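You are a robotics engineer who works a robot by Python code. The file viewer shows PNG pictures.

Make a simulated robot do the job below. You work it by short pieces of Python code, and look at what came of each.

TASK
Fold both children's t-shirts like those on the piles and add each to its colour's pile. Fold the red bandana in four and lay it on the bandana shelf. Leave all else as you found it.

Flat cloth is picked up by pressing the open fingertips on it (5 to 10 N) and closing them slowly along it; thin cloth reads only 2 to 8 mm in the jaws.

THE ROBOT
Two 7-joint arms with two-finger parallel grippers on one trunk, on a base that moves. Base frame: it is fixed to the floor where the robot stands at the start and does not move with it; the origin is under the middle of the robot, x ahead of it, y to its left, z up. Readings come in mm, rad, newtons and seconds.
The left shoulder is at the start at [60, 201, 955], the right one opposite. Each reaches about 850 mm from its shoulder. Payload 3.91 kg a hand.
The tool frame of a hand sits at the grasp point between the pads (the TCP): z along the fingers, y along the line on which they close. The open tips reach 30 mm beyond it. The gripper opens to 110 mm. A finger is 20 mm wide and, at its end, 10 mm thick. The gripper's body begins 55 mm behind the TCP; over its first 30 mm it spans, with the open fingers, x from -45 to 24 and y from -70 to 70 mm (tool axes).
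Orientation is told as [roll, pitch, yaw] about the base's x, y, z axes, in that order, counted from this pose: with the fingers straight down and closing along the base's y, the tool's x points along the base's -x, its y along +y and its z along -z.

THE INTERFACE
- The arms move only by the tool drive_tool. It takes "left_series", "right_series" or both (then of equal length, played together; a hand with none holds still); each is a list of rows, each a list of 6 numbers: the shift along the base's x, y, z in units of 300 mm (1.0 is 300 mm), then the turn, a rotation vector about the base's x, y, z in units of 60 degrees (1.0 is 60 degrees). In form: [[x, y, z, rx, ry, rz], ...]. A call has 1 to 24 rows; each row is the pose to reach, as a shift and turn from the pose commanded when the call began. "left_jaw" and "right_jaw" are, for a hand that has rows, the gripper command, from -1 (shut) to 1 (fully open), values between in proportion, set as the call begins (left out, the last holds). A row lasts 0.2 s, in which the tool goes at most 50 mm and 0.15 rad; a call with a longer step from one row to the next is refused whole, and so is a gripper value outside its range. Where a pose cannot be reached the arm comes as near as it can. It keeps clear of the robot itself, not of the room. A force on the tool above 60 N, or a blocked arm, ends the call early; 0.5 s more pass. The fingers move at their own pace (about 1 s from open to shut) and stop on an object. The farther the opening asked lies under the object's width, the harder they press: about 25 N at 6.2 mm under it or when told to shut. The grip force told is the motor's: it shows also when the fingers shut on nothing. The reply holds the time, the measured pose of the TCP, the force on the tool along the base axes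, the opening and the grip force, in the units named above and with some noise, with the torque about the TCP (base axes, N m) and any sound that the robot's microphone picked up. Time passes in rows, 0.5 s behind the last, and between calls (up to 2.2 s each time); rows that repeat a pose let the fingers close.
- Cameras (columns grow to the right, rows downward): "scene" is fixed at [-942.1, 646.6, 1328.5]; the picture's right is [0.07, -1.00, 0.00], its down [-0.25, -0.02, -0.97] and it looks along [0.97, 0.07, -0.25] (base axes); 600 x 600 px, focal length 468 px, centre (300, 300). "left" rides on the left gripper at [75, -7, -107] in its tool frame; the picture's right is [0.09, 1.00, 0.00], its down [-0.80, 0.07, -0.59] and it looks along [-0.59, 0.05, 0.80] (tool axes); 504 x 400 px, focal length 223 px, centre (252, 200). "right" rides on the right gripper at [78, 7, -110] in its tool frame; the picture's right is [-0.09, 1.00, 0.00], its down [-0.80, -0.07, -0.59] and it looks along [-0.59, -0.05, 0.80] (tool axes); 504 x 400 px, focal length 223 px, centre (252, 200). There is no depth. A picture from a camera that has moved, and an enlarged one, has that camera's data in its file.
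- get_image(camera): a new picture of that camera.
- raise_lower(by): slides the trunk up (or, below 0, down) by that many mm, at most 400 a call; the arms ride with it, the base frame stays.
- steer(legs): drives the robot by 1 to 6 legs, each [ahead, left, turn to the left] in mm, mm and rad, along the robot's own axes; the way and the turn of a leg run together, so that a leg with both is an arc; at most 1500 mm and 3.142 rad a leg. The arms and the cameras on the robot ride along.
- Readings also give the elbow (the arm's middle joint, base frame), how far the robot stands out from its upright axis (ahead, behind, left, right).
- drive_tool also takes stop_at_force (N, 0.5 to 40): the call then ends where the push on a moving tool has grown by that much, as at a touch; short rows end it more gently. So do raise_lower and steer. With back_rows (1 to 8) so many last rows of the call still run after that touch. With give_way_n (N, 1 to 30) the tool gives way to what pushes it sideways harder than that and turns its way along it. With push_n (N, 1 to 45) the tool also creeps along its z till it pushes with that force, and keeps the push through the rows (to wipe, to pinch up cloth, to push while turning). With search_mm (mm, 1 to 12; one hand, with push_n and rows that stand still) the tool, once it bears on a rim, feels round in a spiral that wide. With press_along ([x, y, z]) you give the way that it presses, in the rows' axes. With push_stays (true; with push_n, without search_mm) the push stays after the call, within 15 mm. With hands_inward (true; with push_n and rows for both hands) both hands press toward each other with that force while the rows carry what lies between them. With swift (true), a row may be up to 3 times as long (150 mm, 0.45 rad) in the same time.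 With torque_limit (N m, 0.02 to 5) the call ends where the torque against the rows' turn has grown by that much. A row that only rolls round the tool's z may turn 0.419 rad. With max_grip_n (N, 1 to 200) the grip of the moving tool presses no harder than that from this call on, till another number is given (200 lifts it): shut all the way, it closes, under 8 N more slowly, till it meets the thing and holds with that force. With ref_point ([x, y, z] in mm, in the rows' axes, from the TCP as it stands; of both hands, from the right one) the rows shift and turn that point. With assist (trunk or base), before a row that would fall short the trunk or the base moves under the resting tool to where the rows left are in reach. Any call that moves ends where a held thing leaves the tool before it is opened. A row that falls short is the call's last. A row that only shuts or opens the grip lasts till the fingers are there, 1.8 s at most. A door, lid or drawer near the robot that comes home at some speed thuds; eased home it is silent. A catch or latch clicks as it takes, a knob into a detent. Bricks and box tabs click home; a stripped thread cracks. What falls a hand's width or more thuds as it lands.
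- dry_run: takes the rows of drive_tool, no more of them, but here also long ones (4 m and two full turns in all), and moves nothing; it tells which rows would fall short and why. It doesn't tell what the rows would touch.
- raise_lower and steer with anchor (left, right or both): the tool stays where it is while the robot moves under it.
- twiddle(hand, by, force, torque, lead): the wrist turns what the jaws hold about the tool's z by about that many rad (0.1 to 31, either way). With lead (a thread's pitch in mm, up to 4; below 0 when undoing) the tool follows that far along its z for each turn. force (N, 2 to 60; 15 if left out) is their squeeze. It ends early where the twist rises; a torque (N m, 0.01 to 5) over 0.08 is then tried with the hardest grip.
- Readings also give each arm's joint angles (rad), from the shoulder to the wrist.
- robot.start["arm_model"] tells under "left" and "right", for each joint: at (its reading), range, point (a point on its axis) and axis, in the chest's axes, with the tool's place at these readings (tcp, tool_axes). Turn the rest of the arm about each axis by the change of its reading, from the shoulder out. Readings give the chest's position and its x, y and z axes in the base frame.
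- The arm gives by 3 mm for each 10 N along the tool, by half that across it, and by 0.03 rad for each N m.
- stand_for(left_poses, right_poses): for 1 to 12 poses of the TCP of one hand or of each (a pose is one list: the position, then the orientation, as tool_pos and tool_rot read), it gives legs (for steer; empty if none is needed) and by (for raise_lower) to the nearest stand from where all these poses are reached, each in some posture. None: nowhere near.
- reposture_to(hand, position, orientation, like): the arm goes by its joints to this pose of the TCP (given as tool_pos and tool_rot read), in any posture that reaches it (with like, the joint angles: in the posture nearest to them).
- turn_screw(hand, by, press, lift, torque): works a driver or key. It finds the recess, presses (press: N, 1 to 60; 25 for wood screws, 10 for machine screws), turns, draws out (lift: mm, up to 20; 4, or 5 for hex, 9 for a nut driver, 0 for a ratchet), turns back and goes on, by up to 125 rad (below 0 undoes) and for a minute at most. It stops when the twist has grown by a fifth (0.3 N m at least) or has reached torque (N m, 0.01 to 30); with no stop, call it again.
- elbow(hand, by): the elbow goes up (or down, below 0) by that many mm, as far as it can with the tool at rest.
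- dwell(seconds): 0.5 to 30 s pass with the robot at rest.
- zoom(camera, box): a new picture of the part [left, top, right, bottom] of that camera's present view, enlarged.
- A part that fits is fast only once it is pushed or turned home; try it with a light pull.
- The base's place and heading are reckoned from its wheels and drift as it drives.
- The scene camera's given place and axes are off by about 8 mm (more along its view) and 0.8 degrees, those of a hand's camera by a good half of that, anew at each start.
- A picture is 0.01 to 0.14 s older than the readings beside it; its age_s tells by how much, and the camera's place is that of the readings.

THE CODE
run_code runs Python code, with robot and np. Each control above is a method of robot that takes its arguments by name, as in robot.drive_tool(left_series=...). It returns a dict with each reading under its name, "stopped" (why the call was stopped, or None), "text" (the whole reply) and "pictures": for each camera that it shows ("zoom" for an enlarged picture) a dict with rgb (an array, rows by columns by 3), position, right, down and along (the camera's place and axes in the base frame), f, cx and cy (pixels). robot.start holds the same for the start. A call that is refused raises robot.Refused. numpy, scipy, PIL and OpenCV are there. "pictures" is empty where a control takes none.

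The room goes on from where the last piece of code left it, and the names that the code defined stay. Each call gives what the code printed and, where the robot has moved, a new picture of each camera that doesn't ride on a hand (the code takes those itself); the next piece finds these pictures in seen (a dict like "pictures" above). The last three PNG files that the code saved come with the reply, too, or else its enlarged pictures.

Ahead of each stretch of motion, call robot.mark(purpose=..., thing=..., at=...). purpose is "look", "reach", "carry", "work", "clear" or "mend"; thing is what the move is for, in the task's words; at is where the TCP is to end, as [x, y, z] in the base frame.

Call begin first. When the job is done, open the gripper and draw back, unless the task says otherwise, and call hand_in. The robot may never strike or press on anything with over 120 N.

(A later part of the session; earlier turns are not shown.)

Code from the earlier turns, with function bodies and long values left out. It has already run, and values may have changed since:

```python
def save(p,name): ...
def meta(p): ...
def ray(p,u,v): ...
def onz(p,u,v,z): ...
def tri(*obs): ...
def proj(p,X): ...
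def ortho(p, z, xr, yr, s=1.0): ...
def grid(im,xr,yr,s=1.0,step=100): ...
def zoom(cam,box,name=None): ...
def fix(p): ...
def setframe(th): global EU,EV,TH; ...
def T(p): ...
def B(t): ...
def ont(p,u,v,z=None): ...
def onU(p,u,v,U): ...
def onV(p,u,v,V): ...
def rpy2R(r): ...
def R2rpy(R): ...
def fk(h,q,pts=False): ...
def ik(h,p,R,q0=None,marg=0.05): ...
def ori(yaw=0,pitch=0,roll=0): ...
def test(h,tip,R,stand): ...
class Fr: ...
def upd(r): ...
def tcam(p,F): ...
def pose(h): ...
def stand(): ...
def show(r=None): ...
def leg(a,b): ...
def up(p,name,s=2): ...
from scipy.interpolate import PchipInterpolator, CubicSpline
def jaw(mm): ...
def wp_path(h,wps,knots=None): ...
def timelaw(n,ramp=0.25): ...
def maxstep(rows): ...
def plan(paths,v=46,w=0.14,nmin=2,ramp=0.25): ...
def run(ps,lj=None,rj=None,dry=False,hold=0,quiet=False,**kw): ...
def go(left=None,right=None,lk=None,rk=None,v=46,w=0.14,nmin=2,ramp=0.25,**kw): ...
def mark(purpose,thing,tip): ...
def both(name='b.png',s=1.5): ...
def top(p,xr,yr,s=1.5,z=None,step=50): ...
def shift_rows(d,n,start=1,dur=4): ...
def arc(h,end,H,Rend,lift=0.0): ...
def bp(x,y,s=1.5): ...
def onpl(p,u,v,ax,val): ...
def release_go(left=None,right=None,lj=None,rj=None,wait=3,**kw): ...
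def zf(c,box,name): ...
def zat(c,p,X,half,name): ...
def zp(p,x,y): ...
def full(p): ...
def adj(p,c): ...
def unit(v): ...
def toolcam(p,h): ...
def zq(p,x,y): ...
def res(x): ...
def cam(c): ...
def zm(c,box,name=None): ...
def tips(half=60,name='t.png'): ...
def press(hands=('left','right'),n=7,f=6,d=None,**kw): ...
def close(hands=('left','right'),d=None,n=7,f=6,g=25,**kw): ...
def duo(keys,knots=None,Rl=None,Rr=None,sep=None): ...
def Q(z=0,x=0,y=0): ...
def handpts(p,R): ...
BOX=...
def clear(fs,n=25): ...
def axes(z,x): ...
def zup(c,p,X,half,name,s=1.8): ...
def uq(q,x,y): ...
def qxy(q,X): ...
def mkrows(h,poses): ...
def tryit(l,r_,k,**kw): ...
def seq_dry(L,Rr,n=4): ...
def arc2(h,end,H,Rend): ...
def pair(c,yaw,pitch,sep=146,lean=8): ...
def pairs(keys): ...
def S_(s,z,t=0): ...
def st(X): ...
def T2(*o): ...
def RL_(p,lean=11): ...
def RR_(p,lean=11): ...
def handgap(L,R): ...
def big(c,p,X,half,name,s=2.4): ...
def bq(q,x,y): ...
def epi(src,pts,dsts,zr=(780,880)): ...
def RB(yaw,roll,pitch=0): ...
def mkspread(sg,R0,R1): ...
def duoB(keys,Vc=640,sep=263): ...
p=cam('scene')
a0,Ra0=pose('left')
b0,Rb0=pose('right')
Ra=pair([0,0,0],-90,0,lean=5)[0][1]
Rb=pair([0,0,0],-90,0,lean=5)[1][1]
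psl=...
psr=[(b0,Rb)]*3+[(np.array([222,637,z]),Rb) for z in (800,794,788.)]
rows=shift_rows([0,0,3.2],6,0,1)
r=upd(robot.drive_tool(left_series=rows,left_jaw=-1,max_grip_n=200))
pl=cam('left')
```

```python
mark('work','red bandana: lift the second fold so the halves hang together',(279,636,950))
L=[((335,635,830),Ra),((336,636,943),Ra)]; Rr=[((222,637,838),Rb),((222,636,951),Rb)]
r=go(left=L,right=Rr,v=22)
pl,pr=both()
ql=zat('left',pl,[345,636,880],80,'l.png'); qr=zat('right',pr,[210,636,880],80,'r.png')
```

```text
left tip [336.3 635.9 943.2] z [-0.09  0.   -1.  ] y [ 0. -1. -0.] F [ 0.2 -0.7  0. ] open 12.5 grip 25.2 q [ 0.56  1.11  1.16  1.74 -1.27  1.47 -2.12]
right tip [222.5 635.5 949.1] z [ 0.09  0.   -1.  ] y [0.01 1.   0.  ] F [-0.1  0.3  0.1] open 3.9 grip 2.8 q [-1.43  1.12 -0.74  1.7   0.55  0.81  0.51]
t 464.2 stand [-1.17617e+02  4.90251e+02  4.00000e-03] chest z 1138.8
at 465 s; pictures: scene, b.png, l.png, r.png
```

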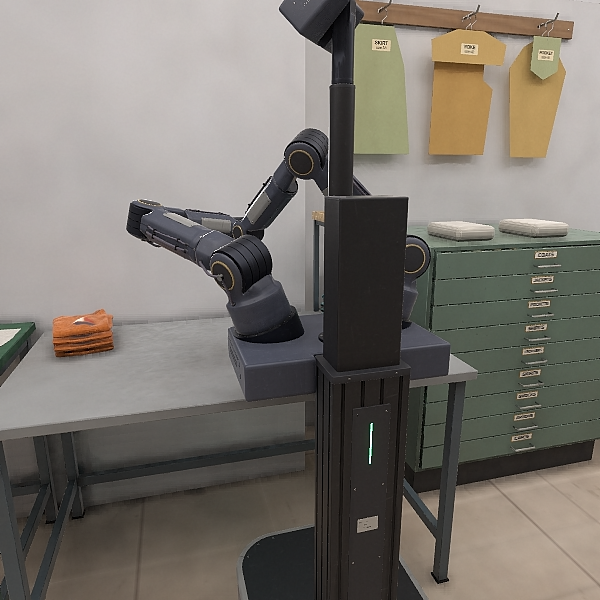

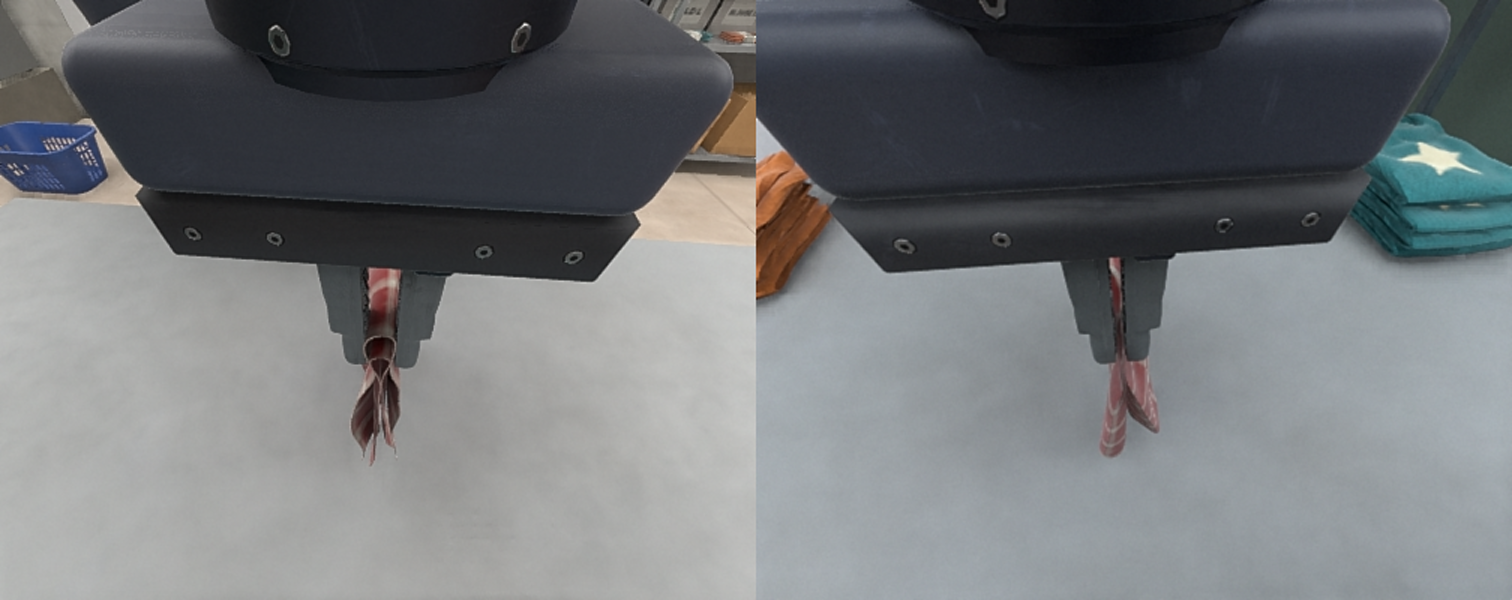

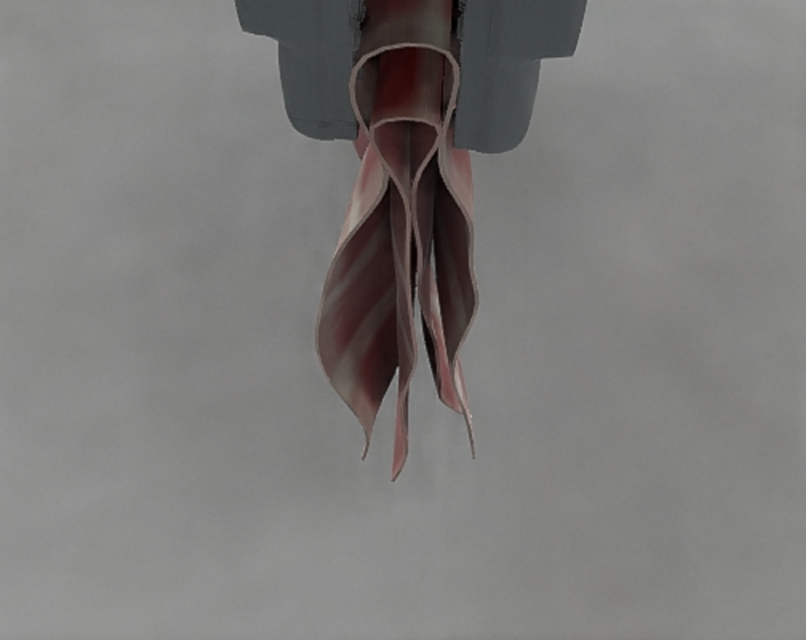

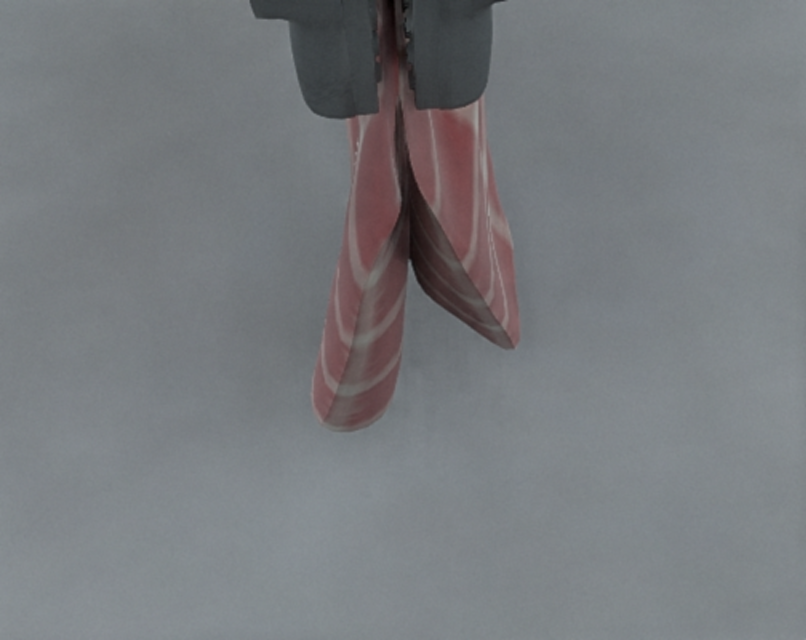

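```python
for z in (815,825):
    print(z,'near L',onz(*zp(qr,335,430),z).round(),'near R',onz(*zp(qr,512,348),z).round())
    print(z,'far: outR',onz(*zp(ql,362,460),z).round(),'inR',onz(*zp(ql,394,481),z).round(),'inL',onz(*zp(ql,460,412),z).round(),'outL',onz(*zp(ql,474,458),z).round())
for S in [(0,340,1139,0),(-30,340,1139,-10),(20,360,1139,-10),(50,340,1139,0)]:
    print(S)
    for c,pt in [((660,166,1345),30),((690,166,1300),30),((640,166,1240),35),((555,166,1185),40)]:
        Lp,Rp=pair(c,0,pt,sep=114,lean=6)
        print('  ',c,test('left',*Lp,S),test('right',*Rp,S))
```

```text
815 near L [211. 654. 815.] near R [225. 611. 815.]
815 far: outR [352. 630. 815.] inR [356. 637. 815.] inL [340. 651. 815.] outL [350. 655. 815.]
825 near L [208. 653. 825.] near R [221. 612. 825.]
825 far: outR [355. 630. 825.] inR [359. 637. 825.] inL [343. 651. 825.] outL [352. 654. 825.]
(0, 340, 1139, 0)
   (660, 166, 1345) (array([-0.71,  1.11, -0.08,  0.08, -0.42,  1.53, -1.1 ]), np.float64(33.8)) (array([-0.17,  0.69,  0.06,  0.42, -0.34,  1.55, -1.56]), np.float64(0.0))
   (690, 166, 1300) (array([-0.66,  1.18, -0.07,  0.08, -0.41,  1.46, -1.11]), np.float64(31.4)) (array([-0.12,  0.74,  0.09,  0.47, -0.35,  1.44, -1.56]), np.float64(0.0))
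   (640, 166, 1240) (array([-0.66,  0.94,  0.11,  0.71, -0.67,  1.19, -0.84]), np.float64(0.0)) (array([-0.02,  0.43,  0.14,  1.2 , -0.39,  0.96, -1.45]), np.float64(0.0))
   (555, 166, 1185) (array([-0.67,  0.71,  0.2 ,  1.36, -0.99,  0.94, -0.38]), np.float64(0.0)) (array([-0.13,  0.16, -0.06,  1.75, -0.38,  0.57, -1.41]), np.float64(0.0))
(-30, 340, 1139, -10)
   (660, 166, 1345) (array([-0.55,  1.05, -0.1 ,  0.08, -0.43,  1.55, -1.12]), np.float64(28.1)) (array([-0.33,  0.97,  0.02,  0.08, -0.29,  1.56, -1.61]), np.float64(26.3))
   (690, 166, 1300) (array([-0.5 ,  1.12, -0.09,  0.08, -0.42,  1.48, -1.13]), np.float64(25.5)) (array([-0.29,  1.04,  0.02,  0.08, -0.28,  1.48, -1.62]), np.float64(25.9))
   (640, 166, 1240) (array([-0.49,  0.84,  0.1 ,  0.79, -0.7 ,  1.17, -0.83]), np.float64(0.0)) (array([-0.17,  0.72,  0.23,  0.85, -0.46,  1.08, -1.47]), np.float64(0.0))
   (555, 166, 1185) (array([-0.51,  0.63,  0.18,  1.41, -1.01,  0.93, -0.36]), np.float64(0.0)) (array([-0.04,  0.42,  0.28,  1.52, -0.56,  0.65, -1.29]), np.float64(0.0))
(20, 360, 1139, -10)
   (660, 166, 1345) (array([-0.63,  1.05, -0.11,  0.08, -0.45,  1.66, -1.06]), np.float64(10.6)) (array([-0.31,  0.91, -0.01,  0.1 , -0.25,  1.69, -1.64]), np.float64(0.1))
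   (690, 166, 1300) (array([-0.58,  1.11, -0.1 ,  0.08, -0.44,  1.59, -1.07]), np.float64(6.3)) (array([-0.27,  0.93,  0.04,  0.21, -0.28,  1.55, -1.63]), np.float64(0.1))
   (640, 166, 1240) (array([-0.55,  0.76,  0.14,  0.98, -0.77,  1.16, -0.67]), np.float64(0.0)) (array([-0.1 ,  0.54,  0.25,  1.11, -0.44,  1.  , -1.46]), np.float64(0.0))
   (555, 166, 1185) (array([-0.58,  0.59,  0.22,  1.5 , -1.06,  0.98, -0.22]), np.float64(0.0)) (array([-0.06,  0.26,  0.17,  1.69, -0.42,  0.59, -1.41]), np.float64(0.0))
(50, 340, 1139, 0)
   (660, 166, 1345) (array([-0.77,  1.09, -0.08,  0.08, -0.43,  1.65, -1.07]), np.float64(10.2)) (array([-0.17,  0.45,  0.08,  0.8 , -0.35,  1.42, -1.49]), np.float64(0.0))
   (690, 166, 1300) (array([-0.71,  1.16, -0.08,  0.08, -0.42,  1.59, -1.08]), np.float64(6.1)) (array([-0.1 ,  0.51,  0.11,  0.85, -0.36,  1.3 , -1.49]), np.float64(0.0))
   (640, 166, 1240) (array([-0.67,  0.8 ,  0.18,  0.98, -0.76,  1.15, -0.69]), np.float64(0.0)) (array([-0.11,  0.27,  0.02,  1.41, -0.34,  0.9 , -1.45]), np.float64(0.0))
   (555, 166, 1185) (array([-0.69,  0.63,  0.27,  1.51, -1.05,  0.97, -0.24]), np.float64(0.0)) (array([-0.42,  0.02, -0.33,  1.91, -0.41,  0.56, -1.37]), np.float64(0.0))
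at 465 s; pictures: none, as the robot has not moved
```

```python
S2=np.array([25,350,0.])
for c,pt in [((560,166,1348),48),((665,166,1335),55),((668,166,1305),55),((620,166,1255),50),((553,166,1186),40)]:
    Lp,Rp=pair(c,0,pt,sep=114,lean=5); S=(S2[0],S2[1],1139,0)
    print('  ',c,test('left',*Lp,S),test('right',*Rp,S))
s0=stand(); off=np.array([s0[0]-S2[0],s0[1]-S2[1],0])
def pairfn(keys,knots=None,sep=114,lean=5,dz=6):
    K=np.array([[*k[0],k[1],k[2]] for k in keys],float)
    if knots is None:
        d=np.maximum(np.linalg.norm(np.diff(K[:,:3],axis=0),axis=1),5.5*np.linalg.norm(np.diff(K[:,3:],axis=0),axis=1)); knots=np.r_[0,np.cumsum(d)]/d.sum()
    sp=PchipInterpolator(knots,K)
    def mk(i):
        def f(s):
            k=sp(np.clip(s,0,1)); p,R=pair(k[:3],k[3],k[4],sep,lean)[i]
            return p+(Q(k[3])@Q(0,0,-k[4]))@np.array([0,0,(-1 if i==0 else 1)*dz/2]),R
        return f
    return mk(0),mk(1)
c1=np.array([560,166,1352])+off
fl,fr=pairfn([((279.3,635.7,946),-90,0),((325,520,1130),-52,14),((375,390,1290),-15,36),(c1,0,48)])
print(fl(0)[0],fr(0)[0],pose('left')[0],pose('right')[0])
print(clear([fl]),clear([fr]))
r=go(left=fl,right=fr,v=36,w=0.11,dry=True)
```

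```text
(560, 166, 1348) (array([-0.84,  0.65,  0.19,  1.04, -0.96,  1.22, -0.56]), np.float64(0.0)) (array([-0.52,  0.  , -0.3 ,  1.49, -0.41,  0.89, -1.4 ]), np.float64(0.0))
   (665, 166, 1335) (array([-0.78,  0.83,  0.04,  0.82, -0.93,  1.02, -0.68]), np.float64(0.0)) (array([-0.1 ,  0.25,  0.06,  1.32, -0.41,  0.67, -1.44]), np.float64(0.0))
   (668, 166, 1305) (array([-0.76,  0.82,  0.05,  0.93, -0.99,  0.96, -0.6 ]), np.float64(0.0)) (array([-0.05,  0.26,  0.09,  1.4 , -0.45,  0.58, -1.41]), np.float64(0.0))
   (620, 166, 1255) (array([-0.74,  0.74,  0.13,  1.18, -1.06,  0.96, -0.43]), np.float64(0.0)) (array([-0.14,  0.16, -0.04,  1.62, -0.41,  0.54, -1.41]), np.float64(0.0))
   (553, 166, 1186) (array([-0.71,  0.7 ,  0.22,  1.4 , -1.02,  0.98, -0.3 ]), np.float64(0.0)) (array([-0.28,  0.08, -0.22,  1.84, -0.39,  0.57, -1.41]), np.float64(0.0))
[336.3 635.7 943. ] [222.3 635.7 949. ] [336.2852285  635.89962419 943.21093142] [222.4996465  635.52359748 949.11879636]
{'tray': 231, 'brL': 297, 'brR': 413, 'cab': 516, 'table': 246, 'wall': 282} {'tray': 225, 'brL': 303, 'brR': 360, 'cab': 429, 'table': 252, 'wall': 349}
21 rows; every row is in reach
at 465 s; pictures: scene
```

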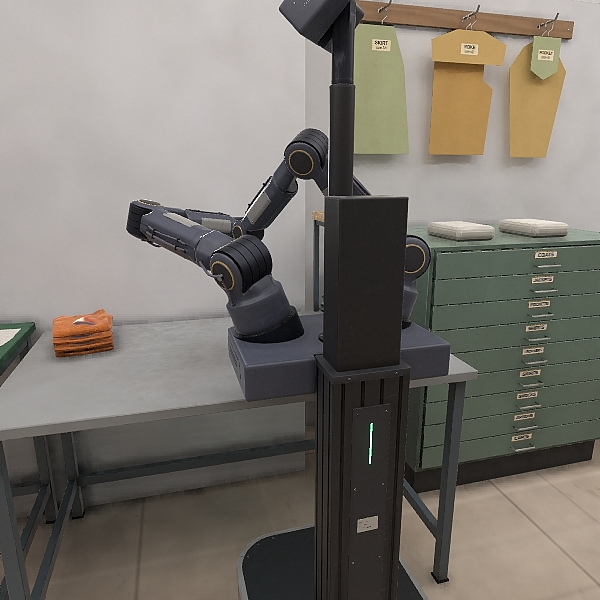

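```python
mark('carry','red bandana: to the bandana shelf',(555,166,1186))
r=go(left=fl,right=fr,v=36,w=0.11)
pl,pr=both()
```

```text
left tip [ 420.5  363.7 1350.4] z [ 0.74 -0.09 -0.66] y [0.67 0.   0.75] F [ 0.5 -1.1  0.5] open 10.9 grip 25.5 q [-0.52  0.8   0.94  1.01 -1.48  1.5  -0.47]
right tip [ 414.4  249.6 1353.8] z [ 0.74  0.09 -0.66] y [-0.67 -0.01 -0.75] F [-0.9 -0.1  0. ] open 3.9 grip 2.8 q [-1.54 -0.08 -1.22  1.49 -0.55  0.94 -1.33]
t 470.8 stand [-1.17617e+02  4.90251e+02  4.00000e-03] chest z 1138.2
at 471 s; pictures: scene, b.png
```

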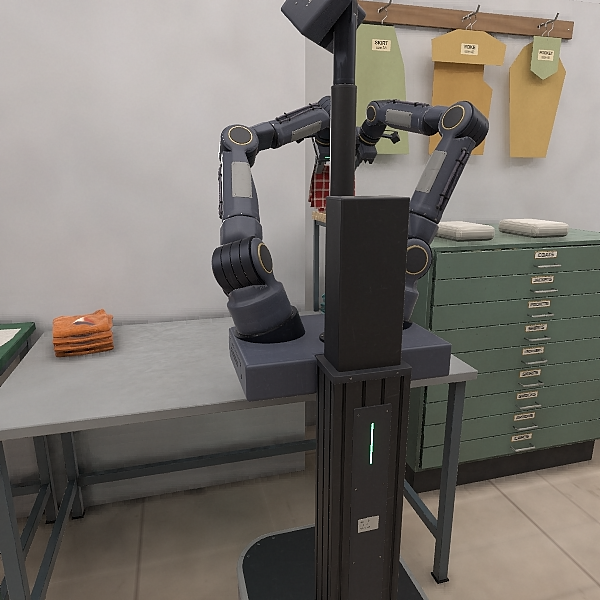

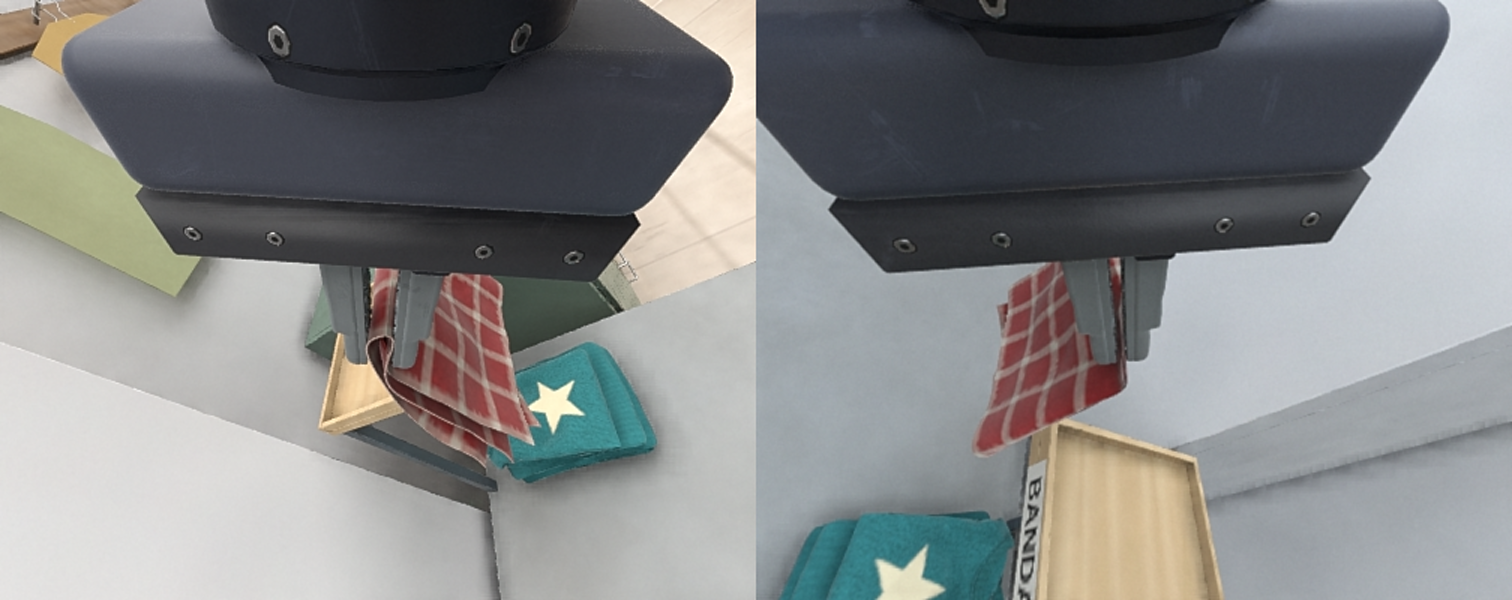

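```python
tl=zat('left',pl,[700,260,1180],50,'l.png'); tr=zat('right',pr,[620,220,1180],95,'r.png')
u,v=proj(p,[430,360,1270]); qs=zm('scene',[u-40,v-40,u+40,v+40],'s.png')
```

```text
at 471 s; pictures: l.png, r.png, s.png
```

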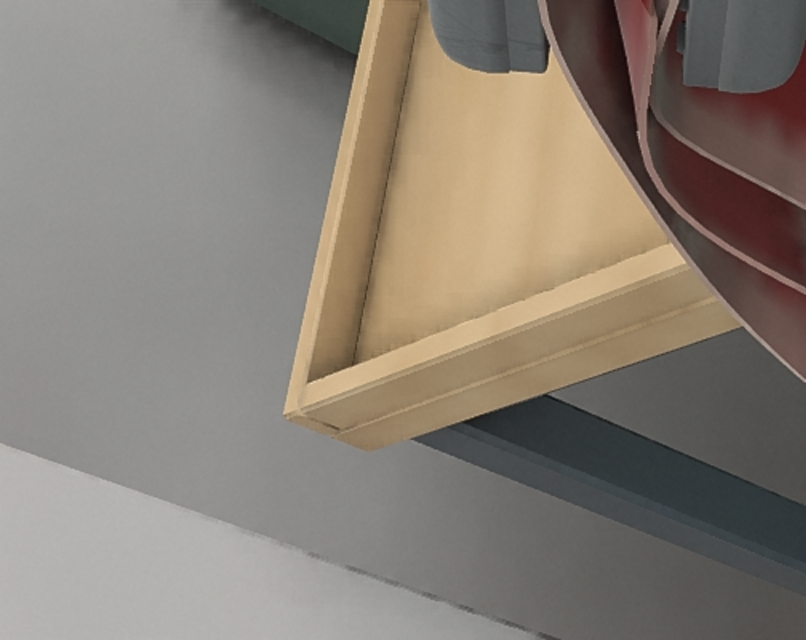

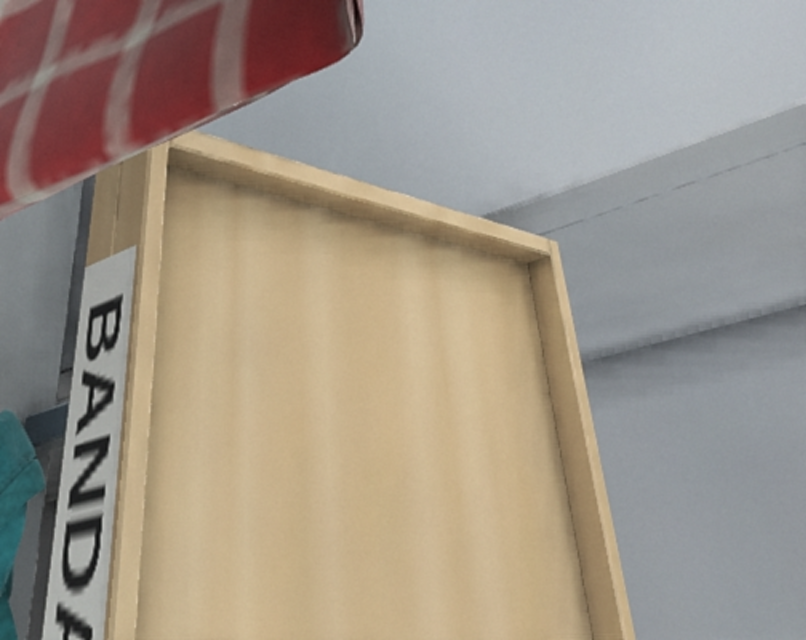

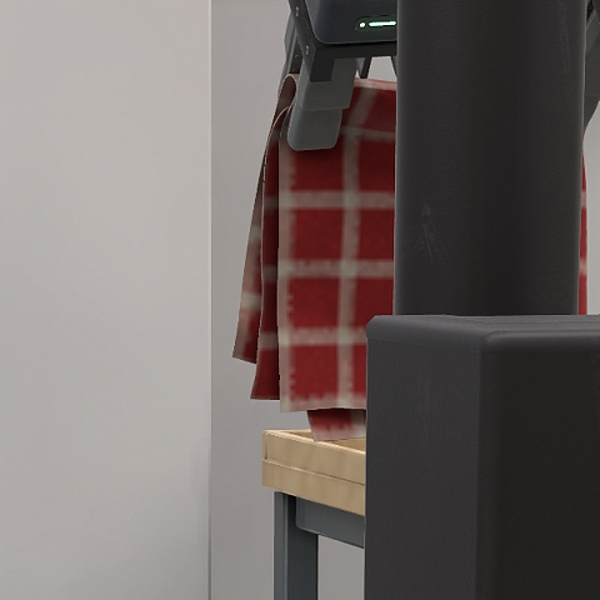

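```python
C,e=tri(zp(tl,283,415),zp(tr,556,241)); print('rim outer corner',C,e, tri(zp(tl,283,415),zp(tr,556,241),(qs,262,431)))
print('floor joint',onpl(*zp(tl,335,435),1,C[1]),'bottom',onpl(*zp(tl,368,451),1,C[1]),onpl(qs,262,461,0,C[0]),onpl(qs,262,487,0,C[0]))
zr=C[2]
print('inner far',onz(*zp(tr,549,254),zr).round(),'inner near',onz(*zp(tr,170,146),zr).round(),onz(*zp(tr,137,630),zr).round(),'outer near',onz(*zp(tr,115,630),zr).round(), 'far',onz(*zp(tr,622,630),zr).round())
for n,(x,y) in dict(a=(232,357),b=(252,399),c=(280,411),d=(314,441)).items(): print(n,onpl(qs,x,y,0,430))
```

```text
rim outer corner [ 725.1  286.5 1193.3] [0.3, 0.3] (array([ 726.4,  287.5, 1193. ]), [1.4, 1.0, 2.2])
floor joint [ 724.8  286.5 1176.8] bottom [ 726.5  286.5 1164.3] [ 725.1  290.1 1177.8] [ 725.1  290.  1164.1]
inner far [ 716.  279. 1193.] inner near [ 499.  281. 1193.] [ 499.  162. 1193.] outer near [ 493.  162. 1193.] far [ 718.  148. 1193.]
a [ 430.   393.5 1248.1]
b [ 430.   384.2 1229.7]
c [ 430.   371.2 1224.2]
d [ 430.   355.2 1210.7]
at 471 s; pictures: none, as the robot has not moved
```

```python
pl=cam('left'); ql=zup('left',pl,[432,372,1285],75,'l.png',2.2)
pr=cam('right'); qr=zup('right',pr,[432,255,1285],95,'r.png',2.2)
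u,v=proj(p,[430,372,1280]); qs=zm('scene',[u-32,v-32,u+32,v+32],'s.png')
```

```text
at 471 s; pictures: l.png, r.png, s.png
```

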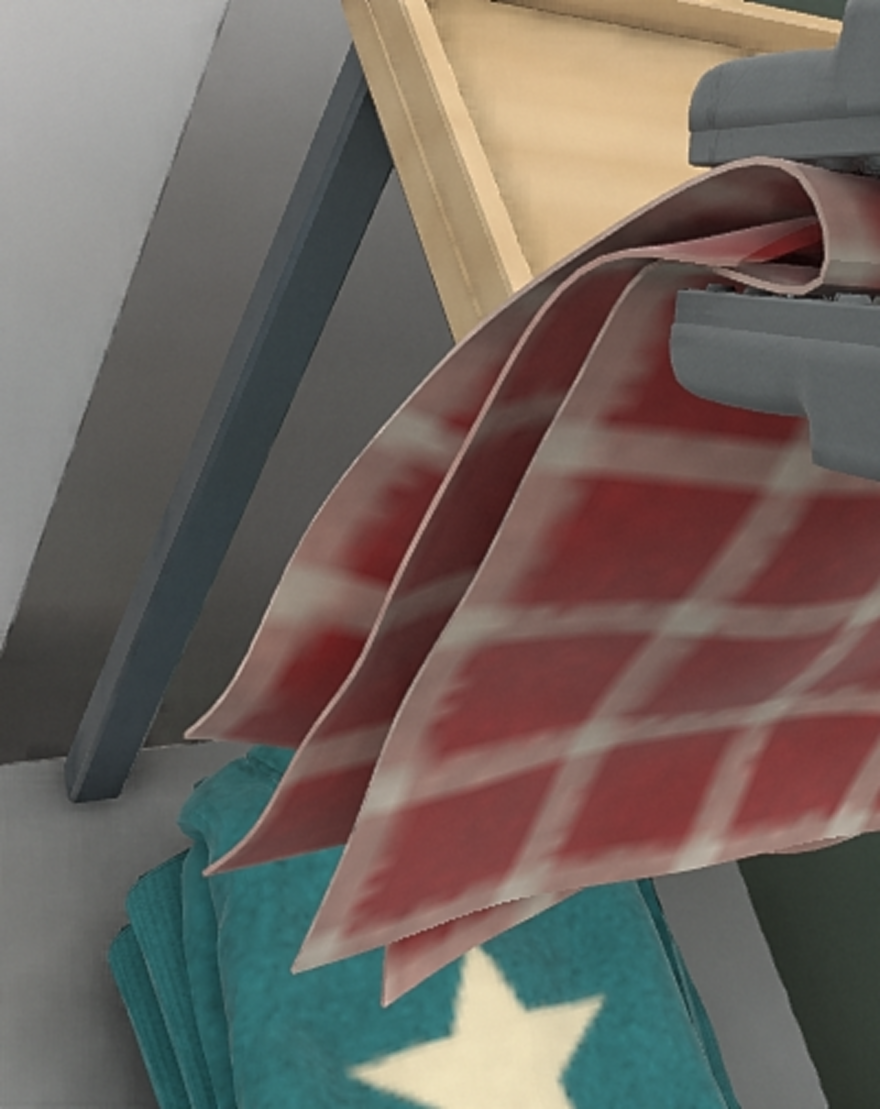

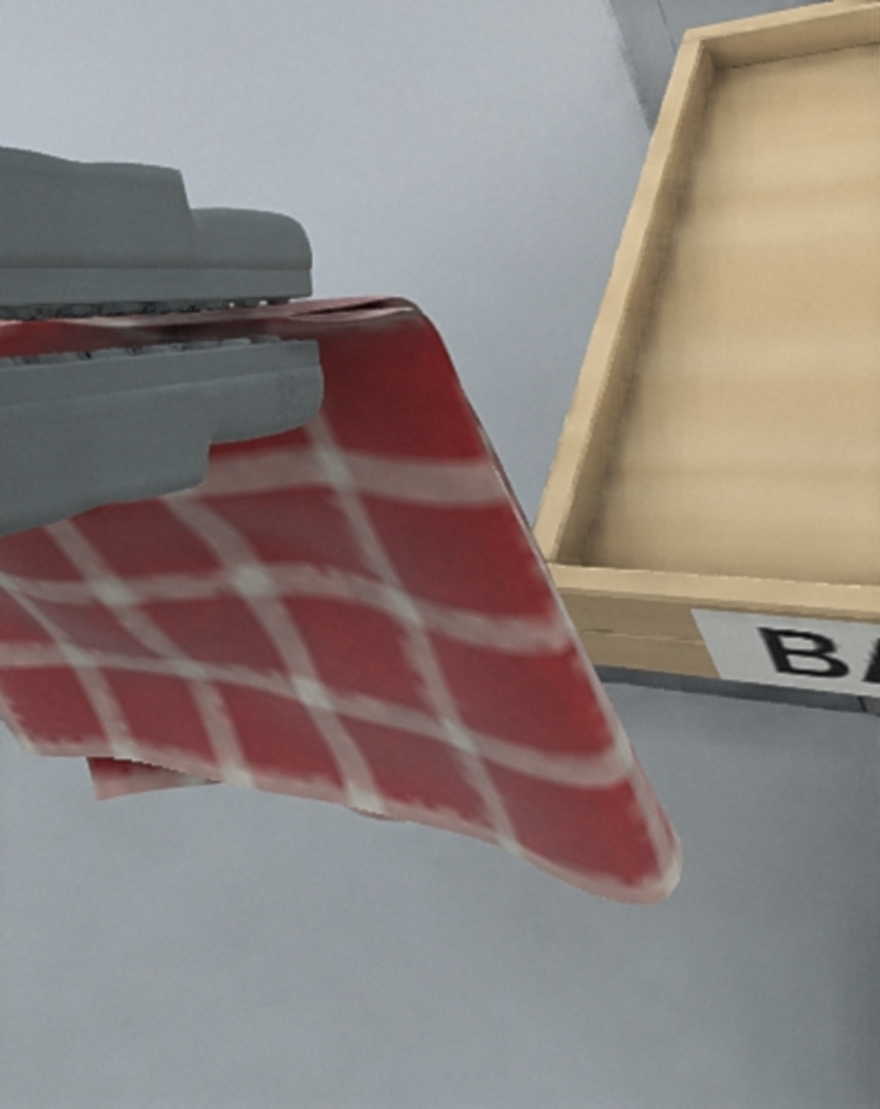

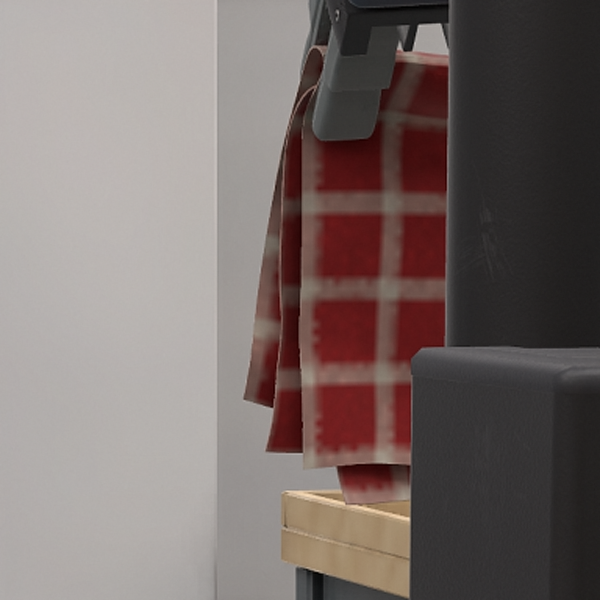

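```python
for n,a,b in [('far outer',(186,738),(244,400)),('far inner',(204,876),(266,452)),('near outer',(292,972),(303,468)),('near inner',(385,1005),(346,504))]:
    print(n,tri(uq(ql,*a),(qs,*b)))
print('near inner',tri(uq(ql,385,1005),uq(qr,98,800)))
print('right bottom',[onpl(*uq(qr,668,895),0,U) for U in (420,430,440)])
```

```text
far outer (array([ 433.8,  391.6, 1247.7]), [0.5, 0.5])
far inner (array([ 424.4,  386.3, 1230.1]), [0.4, 0.4])
near outer (array([ 411.8,  376.3, 1225.2]), [0.5, 0.5])
near inner (array([ 410.2,  360.7, 1212.5]), [0.7, 0.7])
near inner (array([ 409.6,  360.4, 1213.7]), [0.0, 0.0])
right bottom [array([ 420. ,  238.6, 1206.9]), array([ 430. ,  246.3, 1184.3]), array([ 440. ,  253.9, 1161.6])]
at 471 s; pictures: none, as the robot has not moved
```

```python
S2=np.array([27,347,0.])
lg=leg(stand(),S2); lg=[lg[0]*1.03,lg[1]*1.03,lg[2]]
r=upd(robot.steer(legs=[lg])); show(r)
pl,pr=both()
tl=zat('left',pl,[610,230,1190],110,'l.png'); tr=zat('right',pr,[610,100,1190],110,'r.png')
```

```text
left tip [ 565.9  216.3 1350.5] z [ 0.74 -0.09 -0.66] y [0.67 0.   0.75] F [ 0.5 -1.1  0.5] open 10.9 grip 25.3 q [-0.52  0.8   0.94  1.01 -1.48  1.5  -0.47]
right tip [ 560.2  102.3 1354.2] z [ 0.74  0.09 -0.67] y [-0.67 -0.   -0.74] F [-0.9  0.1  0.1] open 3.9 grip 3.5 q [-1.54 -0.07 -1.23  1.48 -0.53  0.95 -1.33]
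t 473.6 stand [2.58150e+01 3.42837e+02 9.00000e-03] chest z 1138.2
at 475 s; pictures: scene, b.png, l.png, r.png
```

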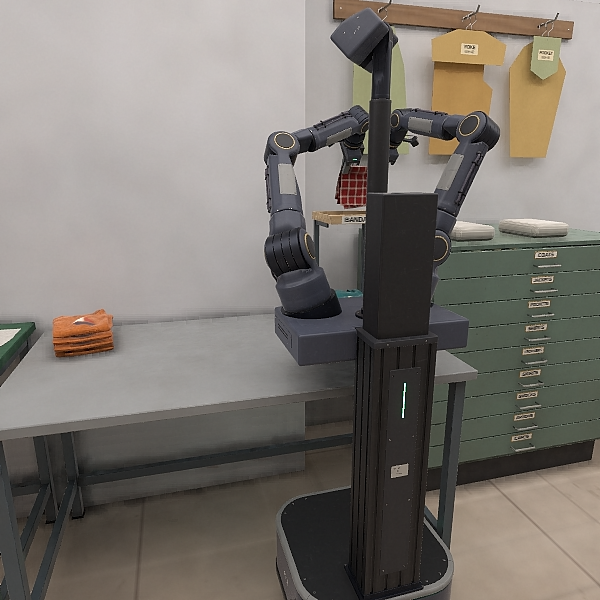

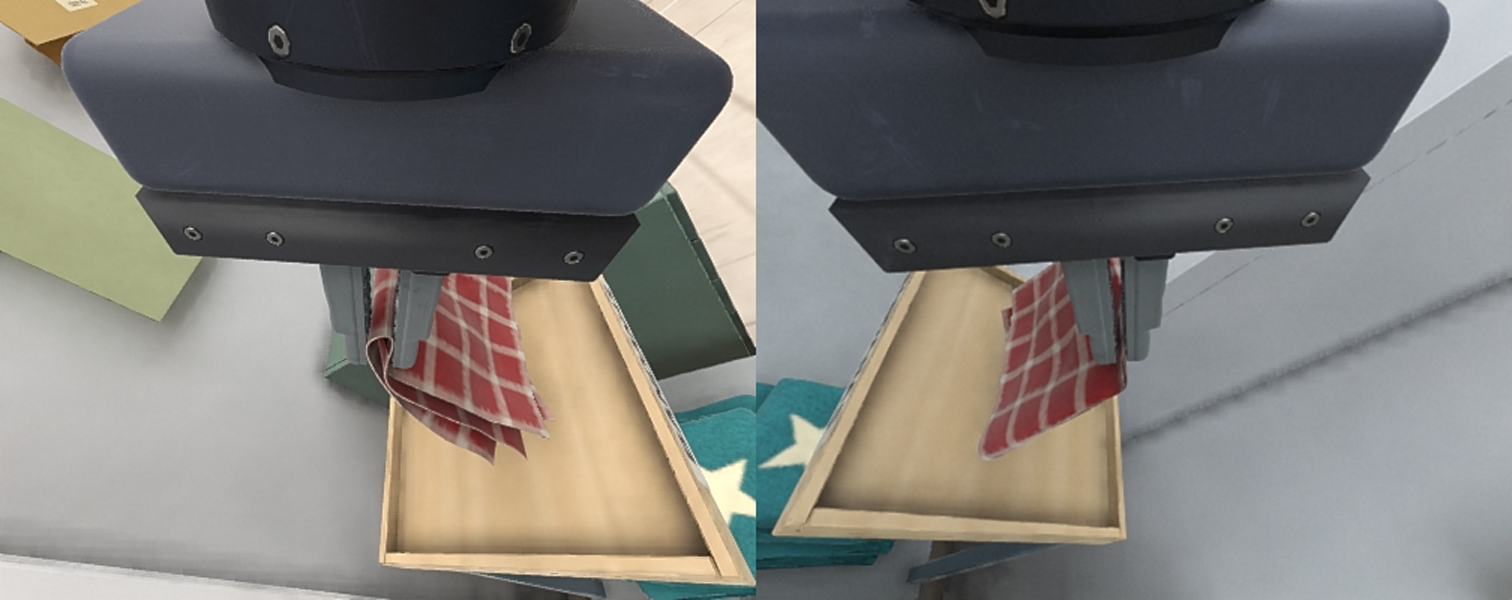

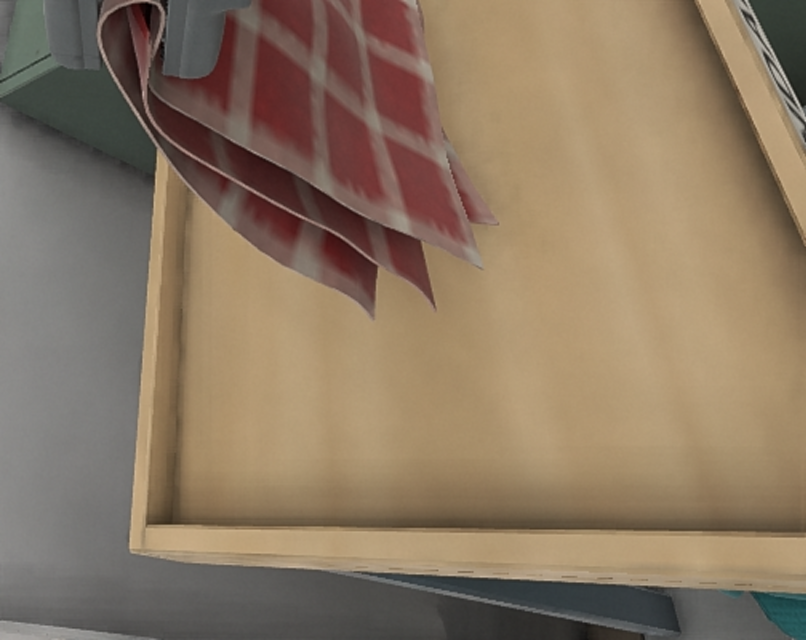

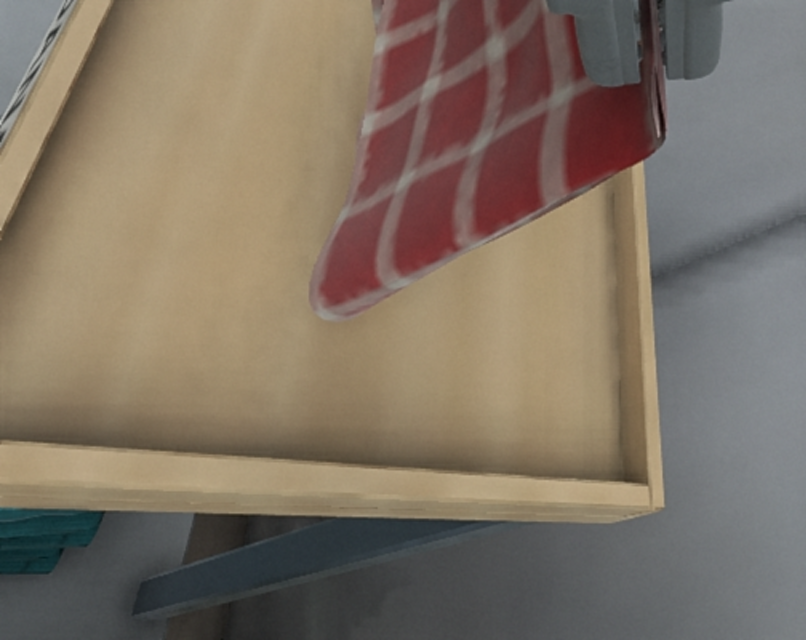

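```python
print('inner corners',[onz(*a,1193).round() for a in (zp(tl,146,525),(pl,*bp(710,557)),zp(tr,648,485),(pr,*bp(816,508)))])
(a0,_),(b0,_)=pose('left'),pose('right'); c0=(a0+b0)/2
BOX['tray']=((493,48,1164),(726,288,1193))
fl,fr=pairfn([(c0,0,48),((640,160,1346),0,53),((692,161,1336),0,55)])
fl2,fr2=pairfn([((692,161,1336),0,55),((660,161,1309),0,54),((620,161,1272),0,51),((578,161,1224),0,46),((552,161,1196),0,41)])
print(clear([fl,fl2]),clear([fr,fr2]))
n1,n2=6,11
ps={'left':[fl(s) for s in timelaw(n1,0.3)]+[fl2(s) for s in timelaw(n2,0.2)],'right':[fr(s) for s in timelaw(n1,0.3)]+[fr2(s) for s in timelaw(n2,0.2)]}
print([maxstep(mkrows(h,ps[h])) for h in ps])
r=run(ps,dry=True)
```

```text
inner corners [array([ 719.,  279., 1193.]), array([ 499.,  280., 1193.]), array([ 719.,   57., 1193.]), array([ 498.,   59., 1193.])]
{'tray': 41, 'brL': 120, 'brR': 160, 'cab': 298, 'table': 430, 'wall': 83} {'tray': 47, 'brL': 174, 'brR': 126, 'cab': 210, 'table': 435, 'wall': 88}
[(np.float64(27.315579356918366), np.float64(0.041416791653790364)), (np.float64(27.251424689888413), np.float64(0.04141679165379035))]
17 rows; every row is in reach
at 475 s; pictures: scene
```

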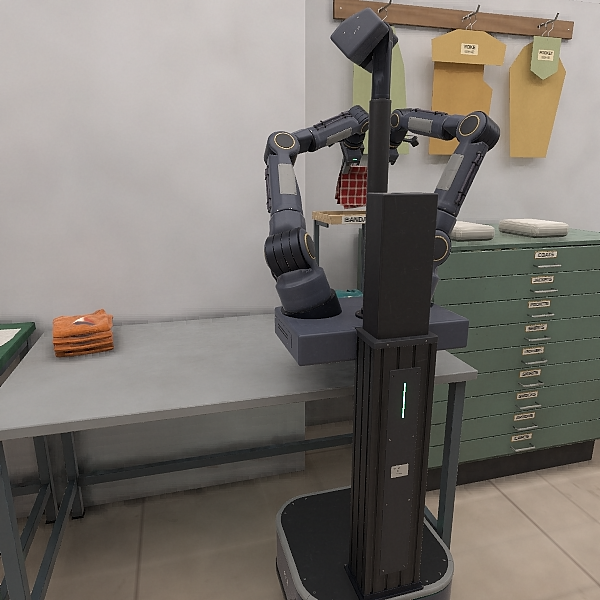

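```python
fl,fr=pairfn([(c0,0,48),((640,161,1346),0,53),((690,163,1336),0,55)])
fl2,fr2=pairfn([((690,163,1336),0,55),((660,163,1309),0,54),((620,163,1272),0,51),((578,163,1224),0,46),((552,163,1196),0,41)])
ps={'left':[fl(s) for s in timelaw(n1,0.3)]+[fl2(s) for s in timelaw(n2,0.2)],'right':[fr(s) for s in timelaw(n1,0.3)]+[fr2(s) for s in timelaw(n2,0.2)]}
r=run(ps)
pl,pr=both()
ql=zat('left',pl,[615,215,1182],120,'l.png'); qr=zat('right',pr,[615,115,1182],120,'r.png')
```

```text
left tip [ 554.3  220.3 1193.7] z [ 0.65 -0.09 -0.75] y [0.76 0.   0.65] F [ 0.5 -1.2  0.5] open 10.9 grip 24.7 q [-0.34  0.86  0.92  1.41 -1.46  1.33 -0.17]
right tip [ 550.1  105.9 1197.8] z [ 0.65  0.09 -0.76] y [-0.76  0.   -0.65] F [-0.7  0.2  0.1] open 3.9 grip 3.3 q [-1.41  0.16 -1.46  1.85 -0.06  0.56 -1.67]
t 478.9 stand [2.57210e+01 3.42871e+02 9.00000e-03] chest z 1138.0
at 479 s; pictures: scene, b.png, l.png, r.png
```

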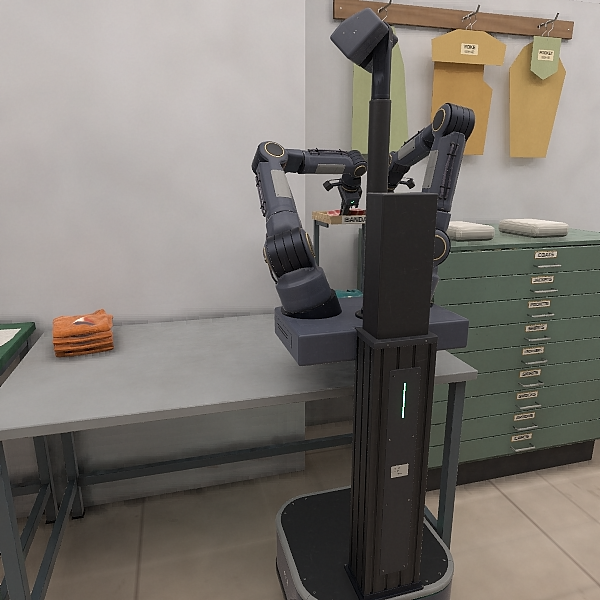

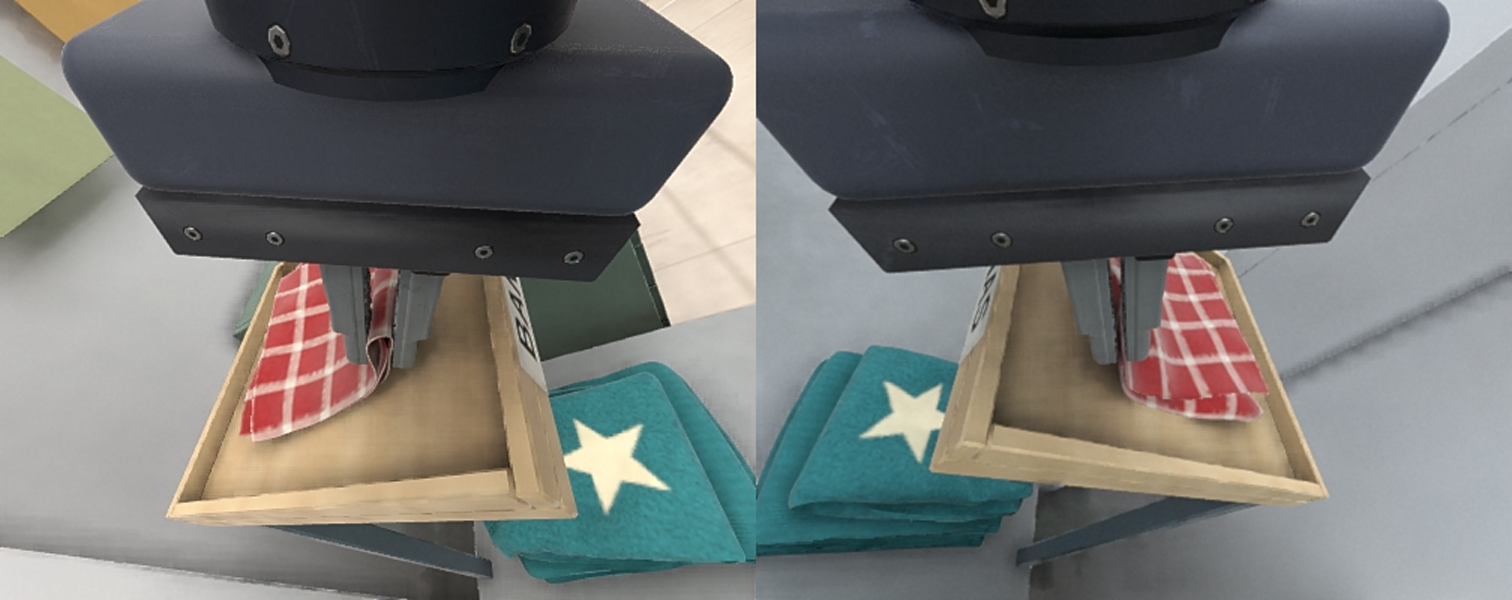

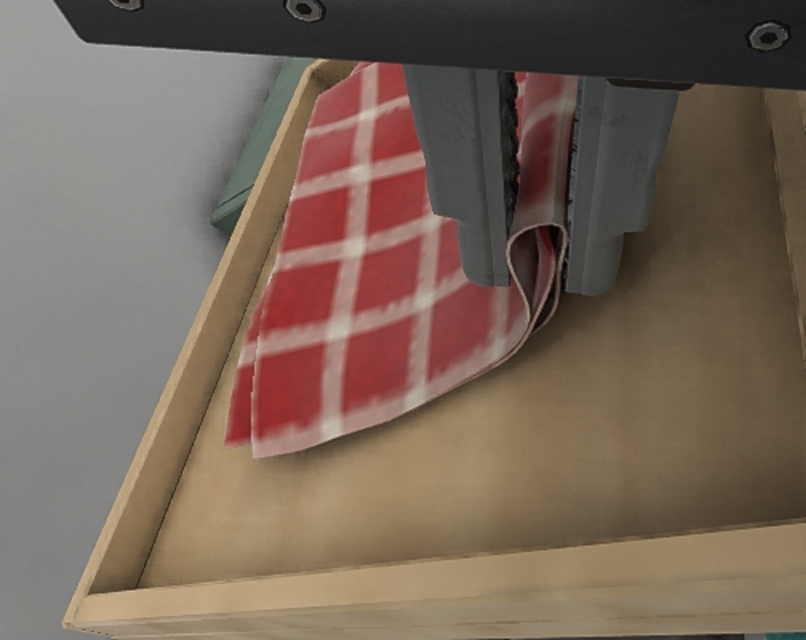

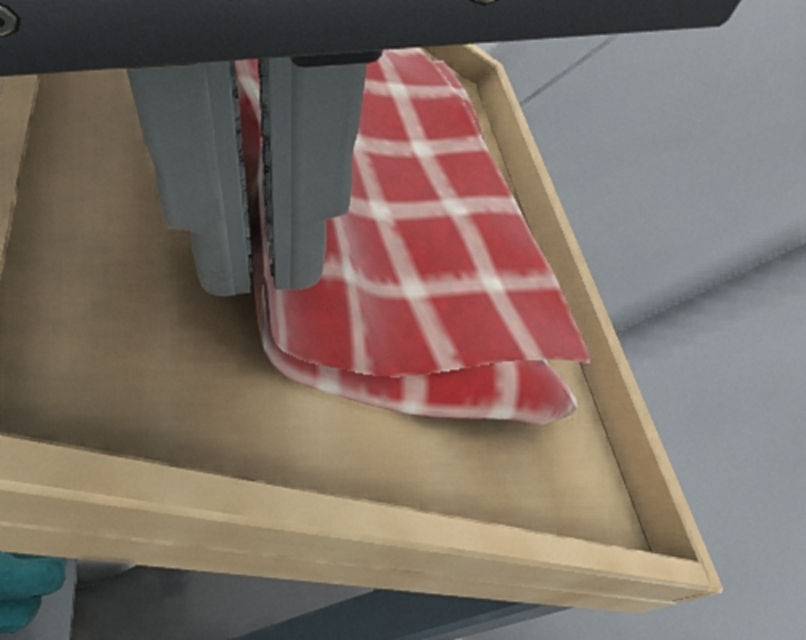

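```python
(a0,Ra0),(b0,Rb0)=pose('left'),pose('right')
Le,Re=pair((560,166,1275),0,33,sep=140,lean=5)
L=[(a0+[-1,0,0],Ra0),(a0-36*Ra0[:,2]+[-5,0,-1],Ra0),Le]; Rr=[(b0+[-1,0,-2],Rb0),(b0-30*Rb0[:,2]+[-5,0,-3],Rb0),Re]
fl,fr=wp_path('left',L,[0.25,0.62,1]),wp_path('right',Rr,[0.25,0.62,1])
print(clear([fl]),clear([fr]))
ps={h:[f(s) for s in np.arange(1,12)/11] for h,f in (('left',fl),('right',fr))}
r=run(ps,dry=True)
if 'every row' in r['text']:
    mark('clear','red bandana',Le[0])
    r=run(ps,lj=23,rj=20,max_grip_n=200)
    pl,pr=both()
    ql=zat('left',pl,[610,190,1182],105,'l.png'); qr=zat('right',pr,[610,140,1182],105,'r.png')
```

```text
{'tray': 49, 'brL': 121, 'brR': 162, 'cab': 300, 'table': 430, 'wall': 176} {'tray': 54, 'brL': 173, 'brR': 126, 'cab': 211, 'table': 433, 'wall': 176}
11 rows; every row is in reach
left tip [ 559.3  236.1 1275. ] z [ 0.54 -0.09 -0.83] y [ 0.84 -0.    0.55] F [ 0.5 -1.1  0.4] open 23.0 grip 0.0 q [-0.39  0.83  0.98  1.07 -1.28  1.53 -0.48]
right tip [ 559.6   95.7 1276.2] z [ 0.55  0.09 -0.83] y [-0.83 -0.   -0.55] F [-0.6  0.2  0.3] open 19.9 grip 0.2 q [-1.23  0.26 -1.34  1.48  0.07  1.   -1.75]
t 481.9 stand [2.57210e+01 3.42871e+02 9.00000e-03] chest z 1138.1
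at 482 s; pictures: scene, b.png, l.png, r.png
```

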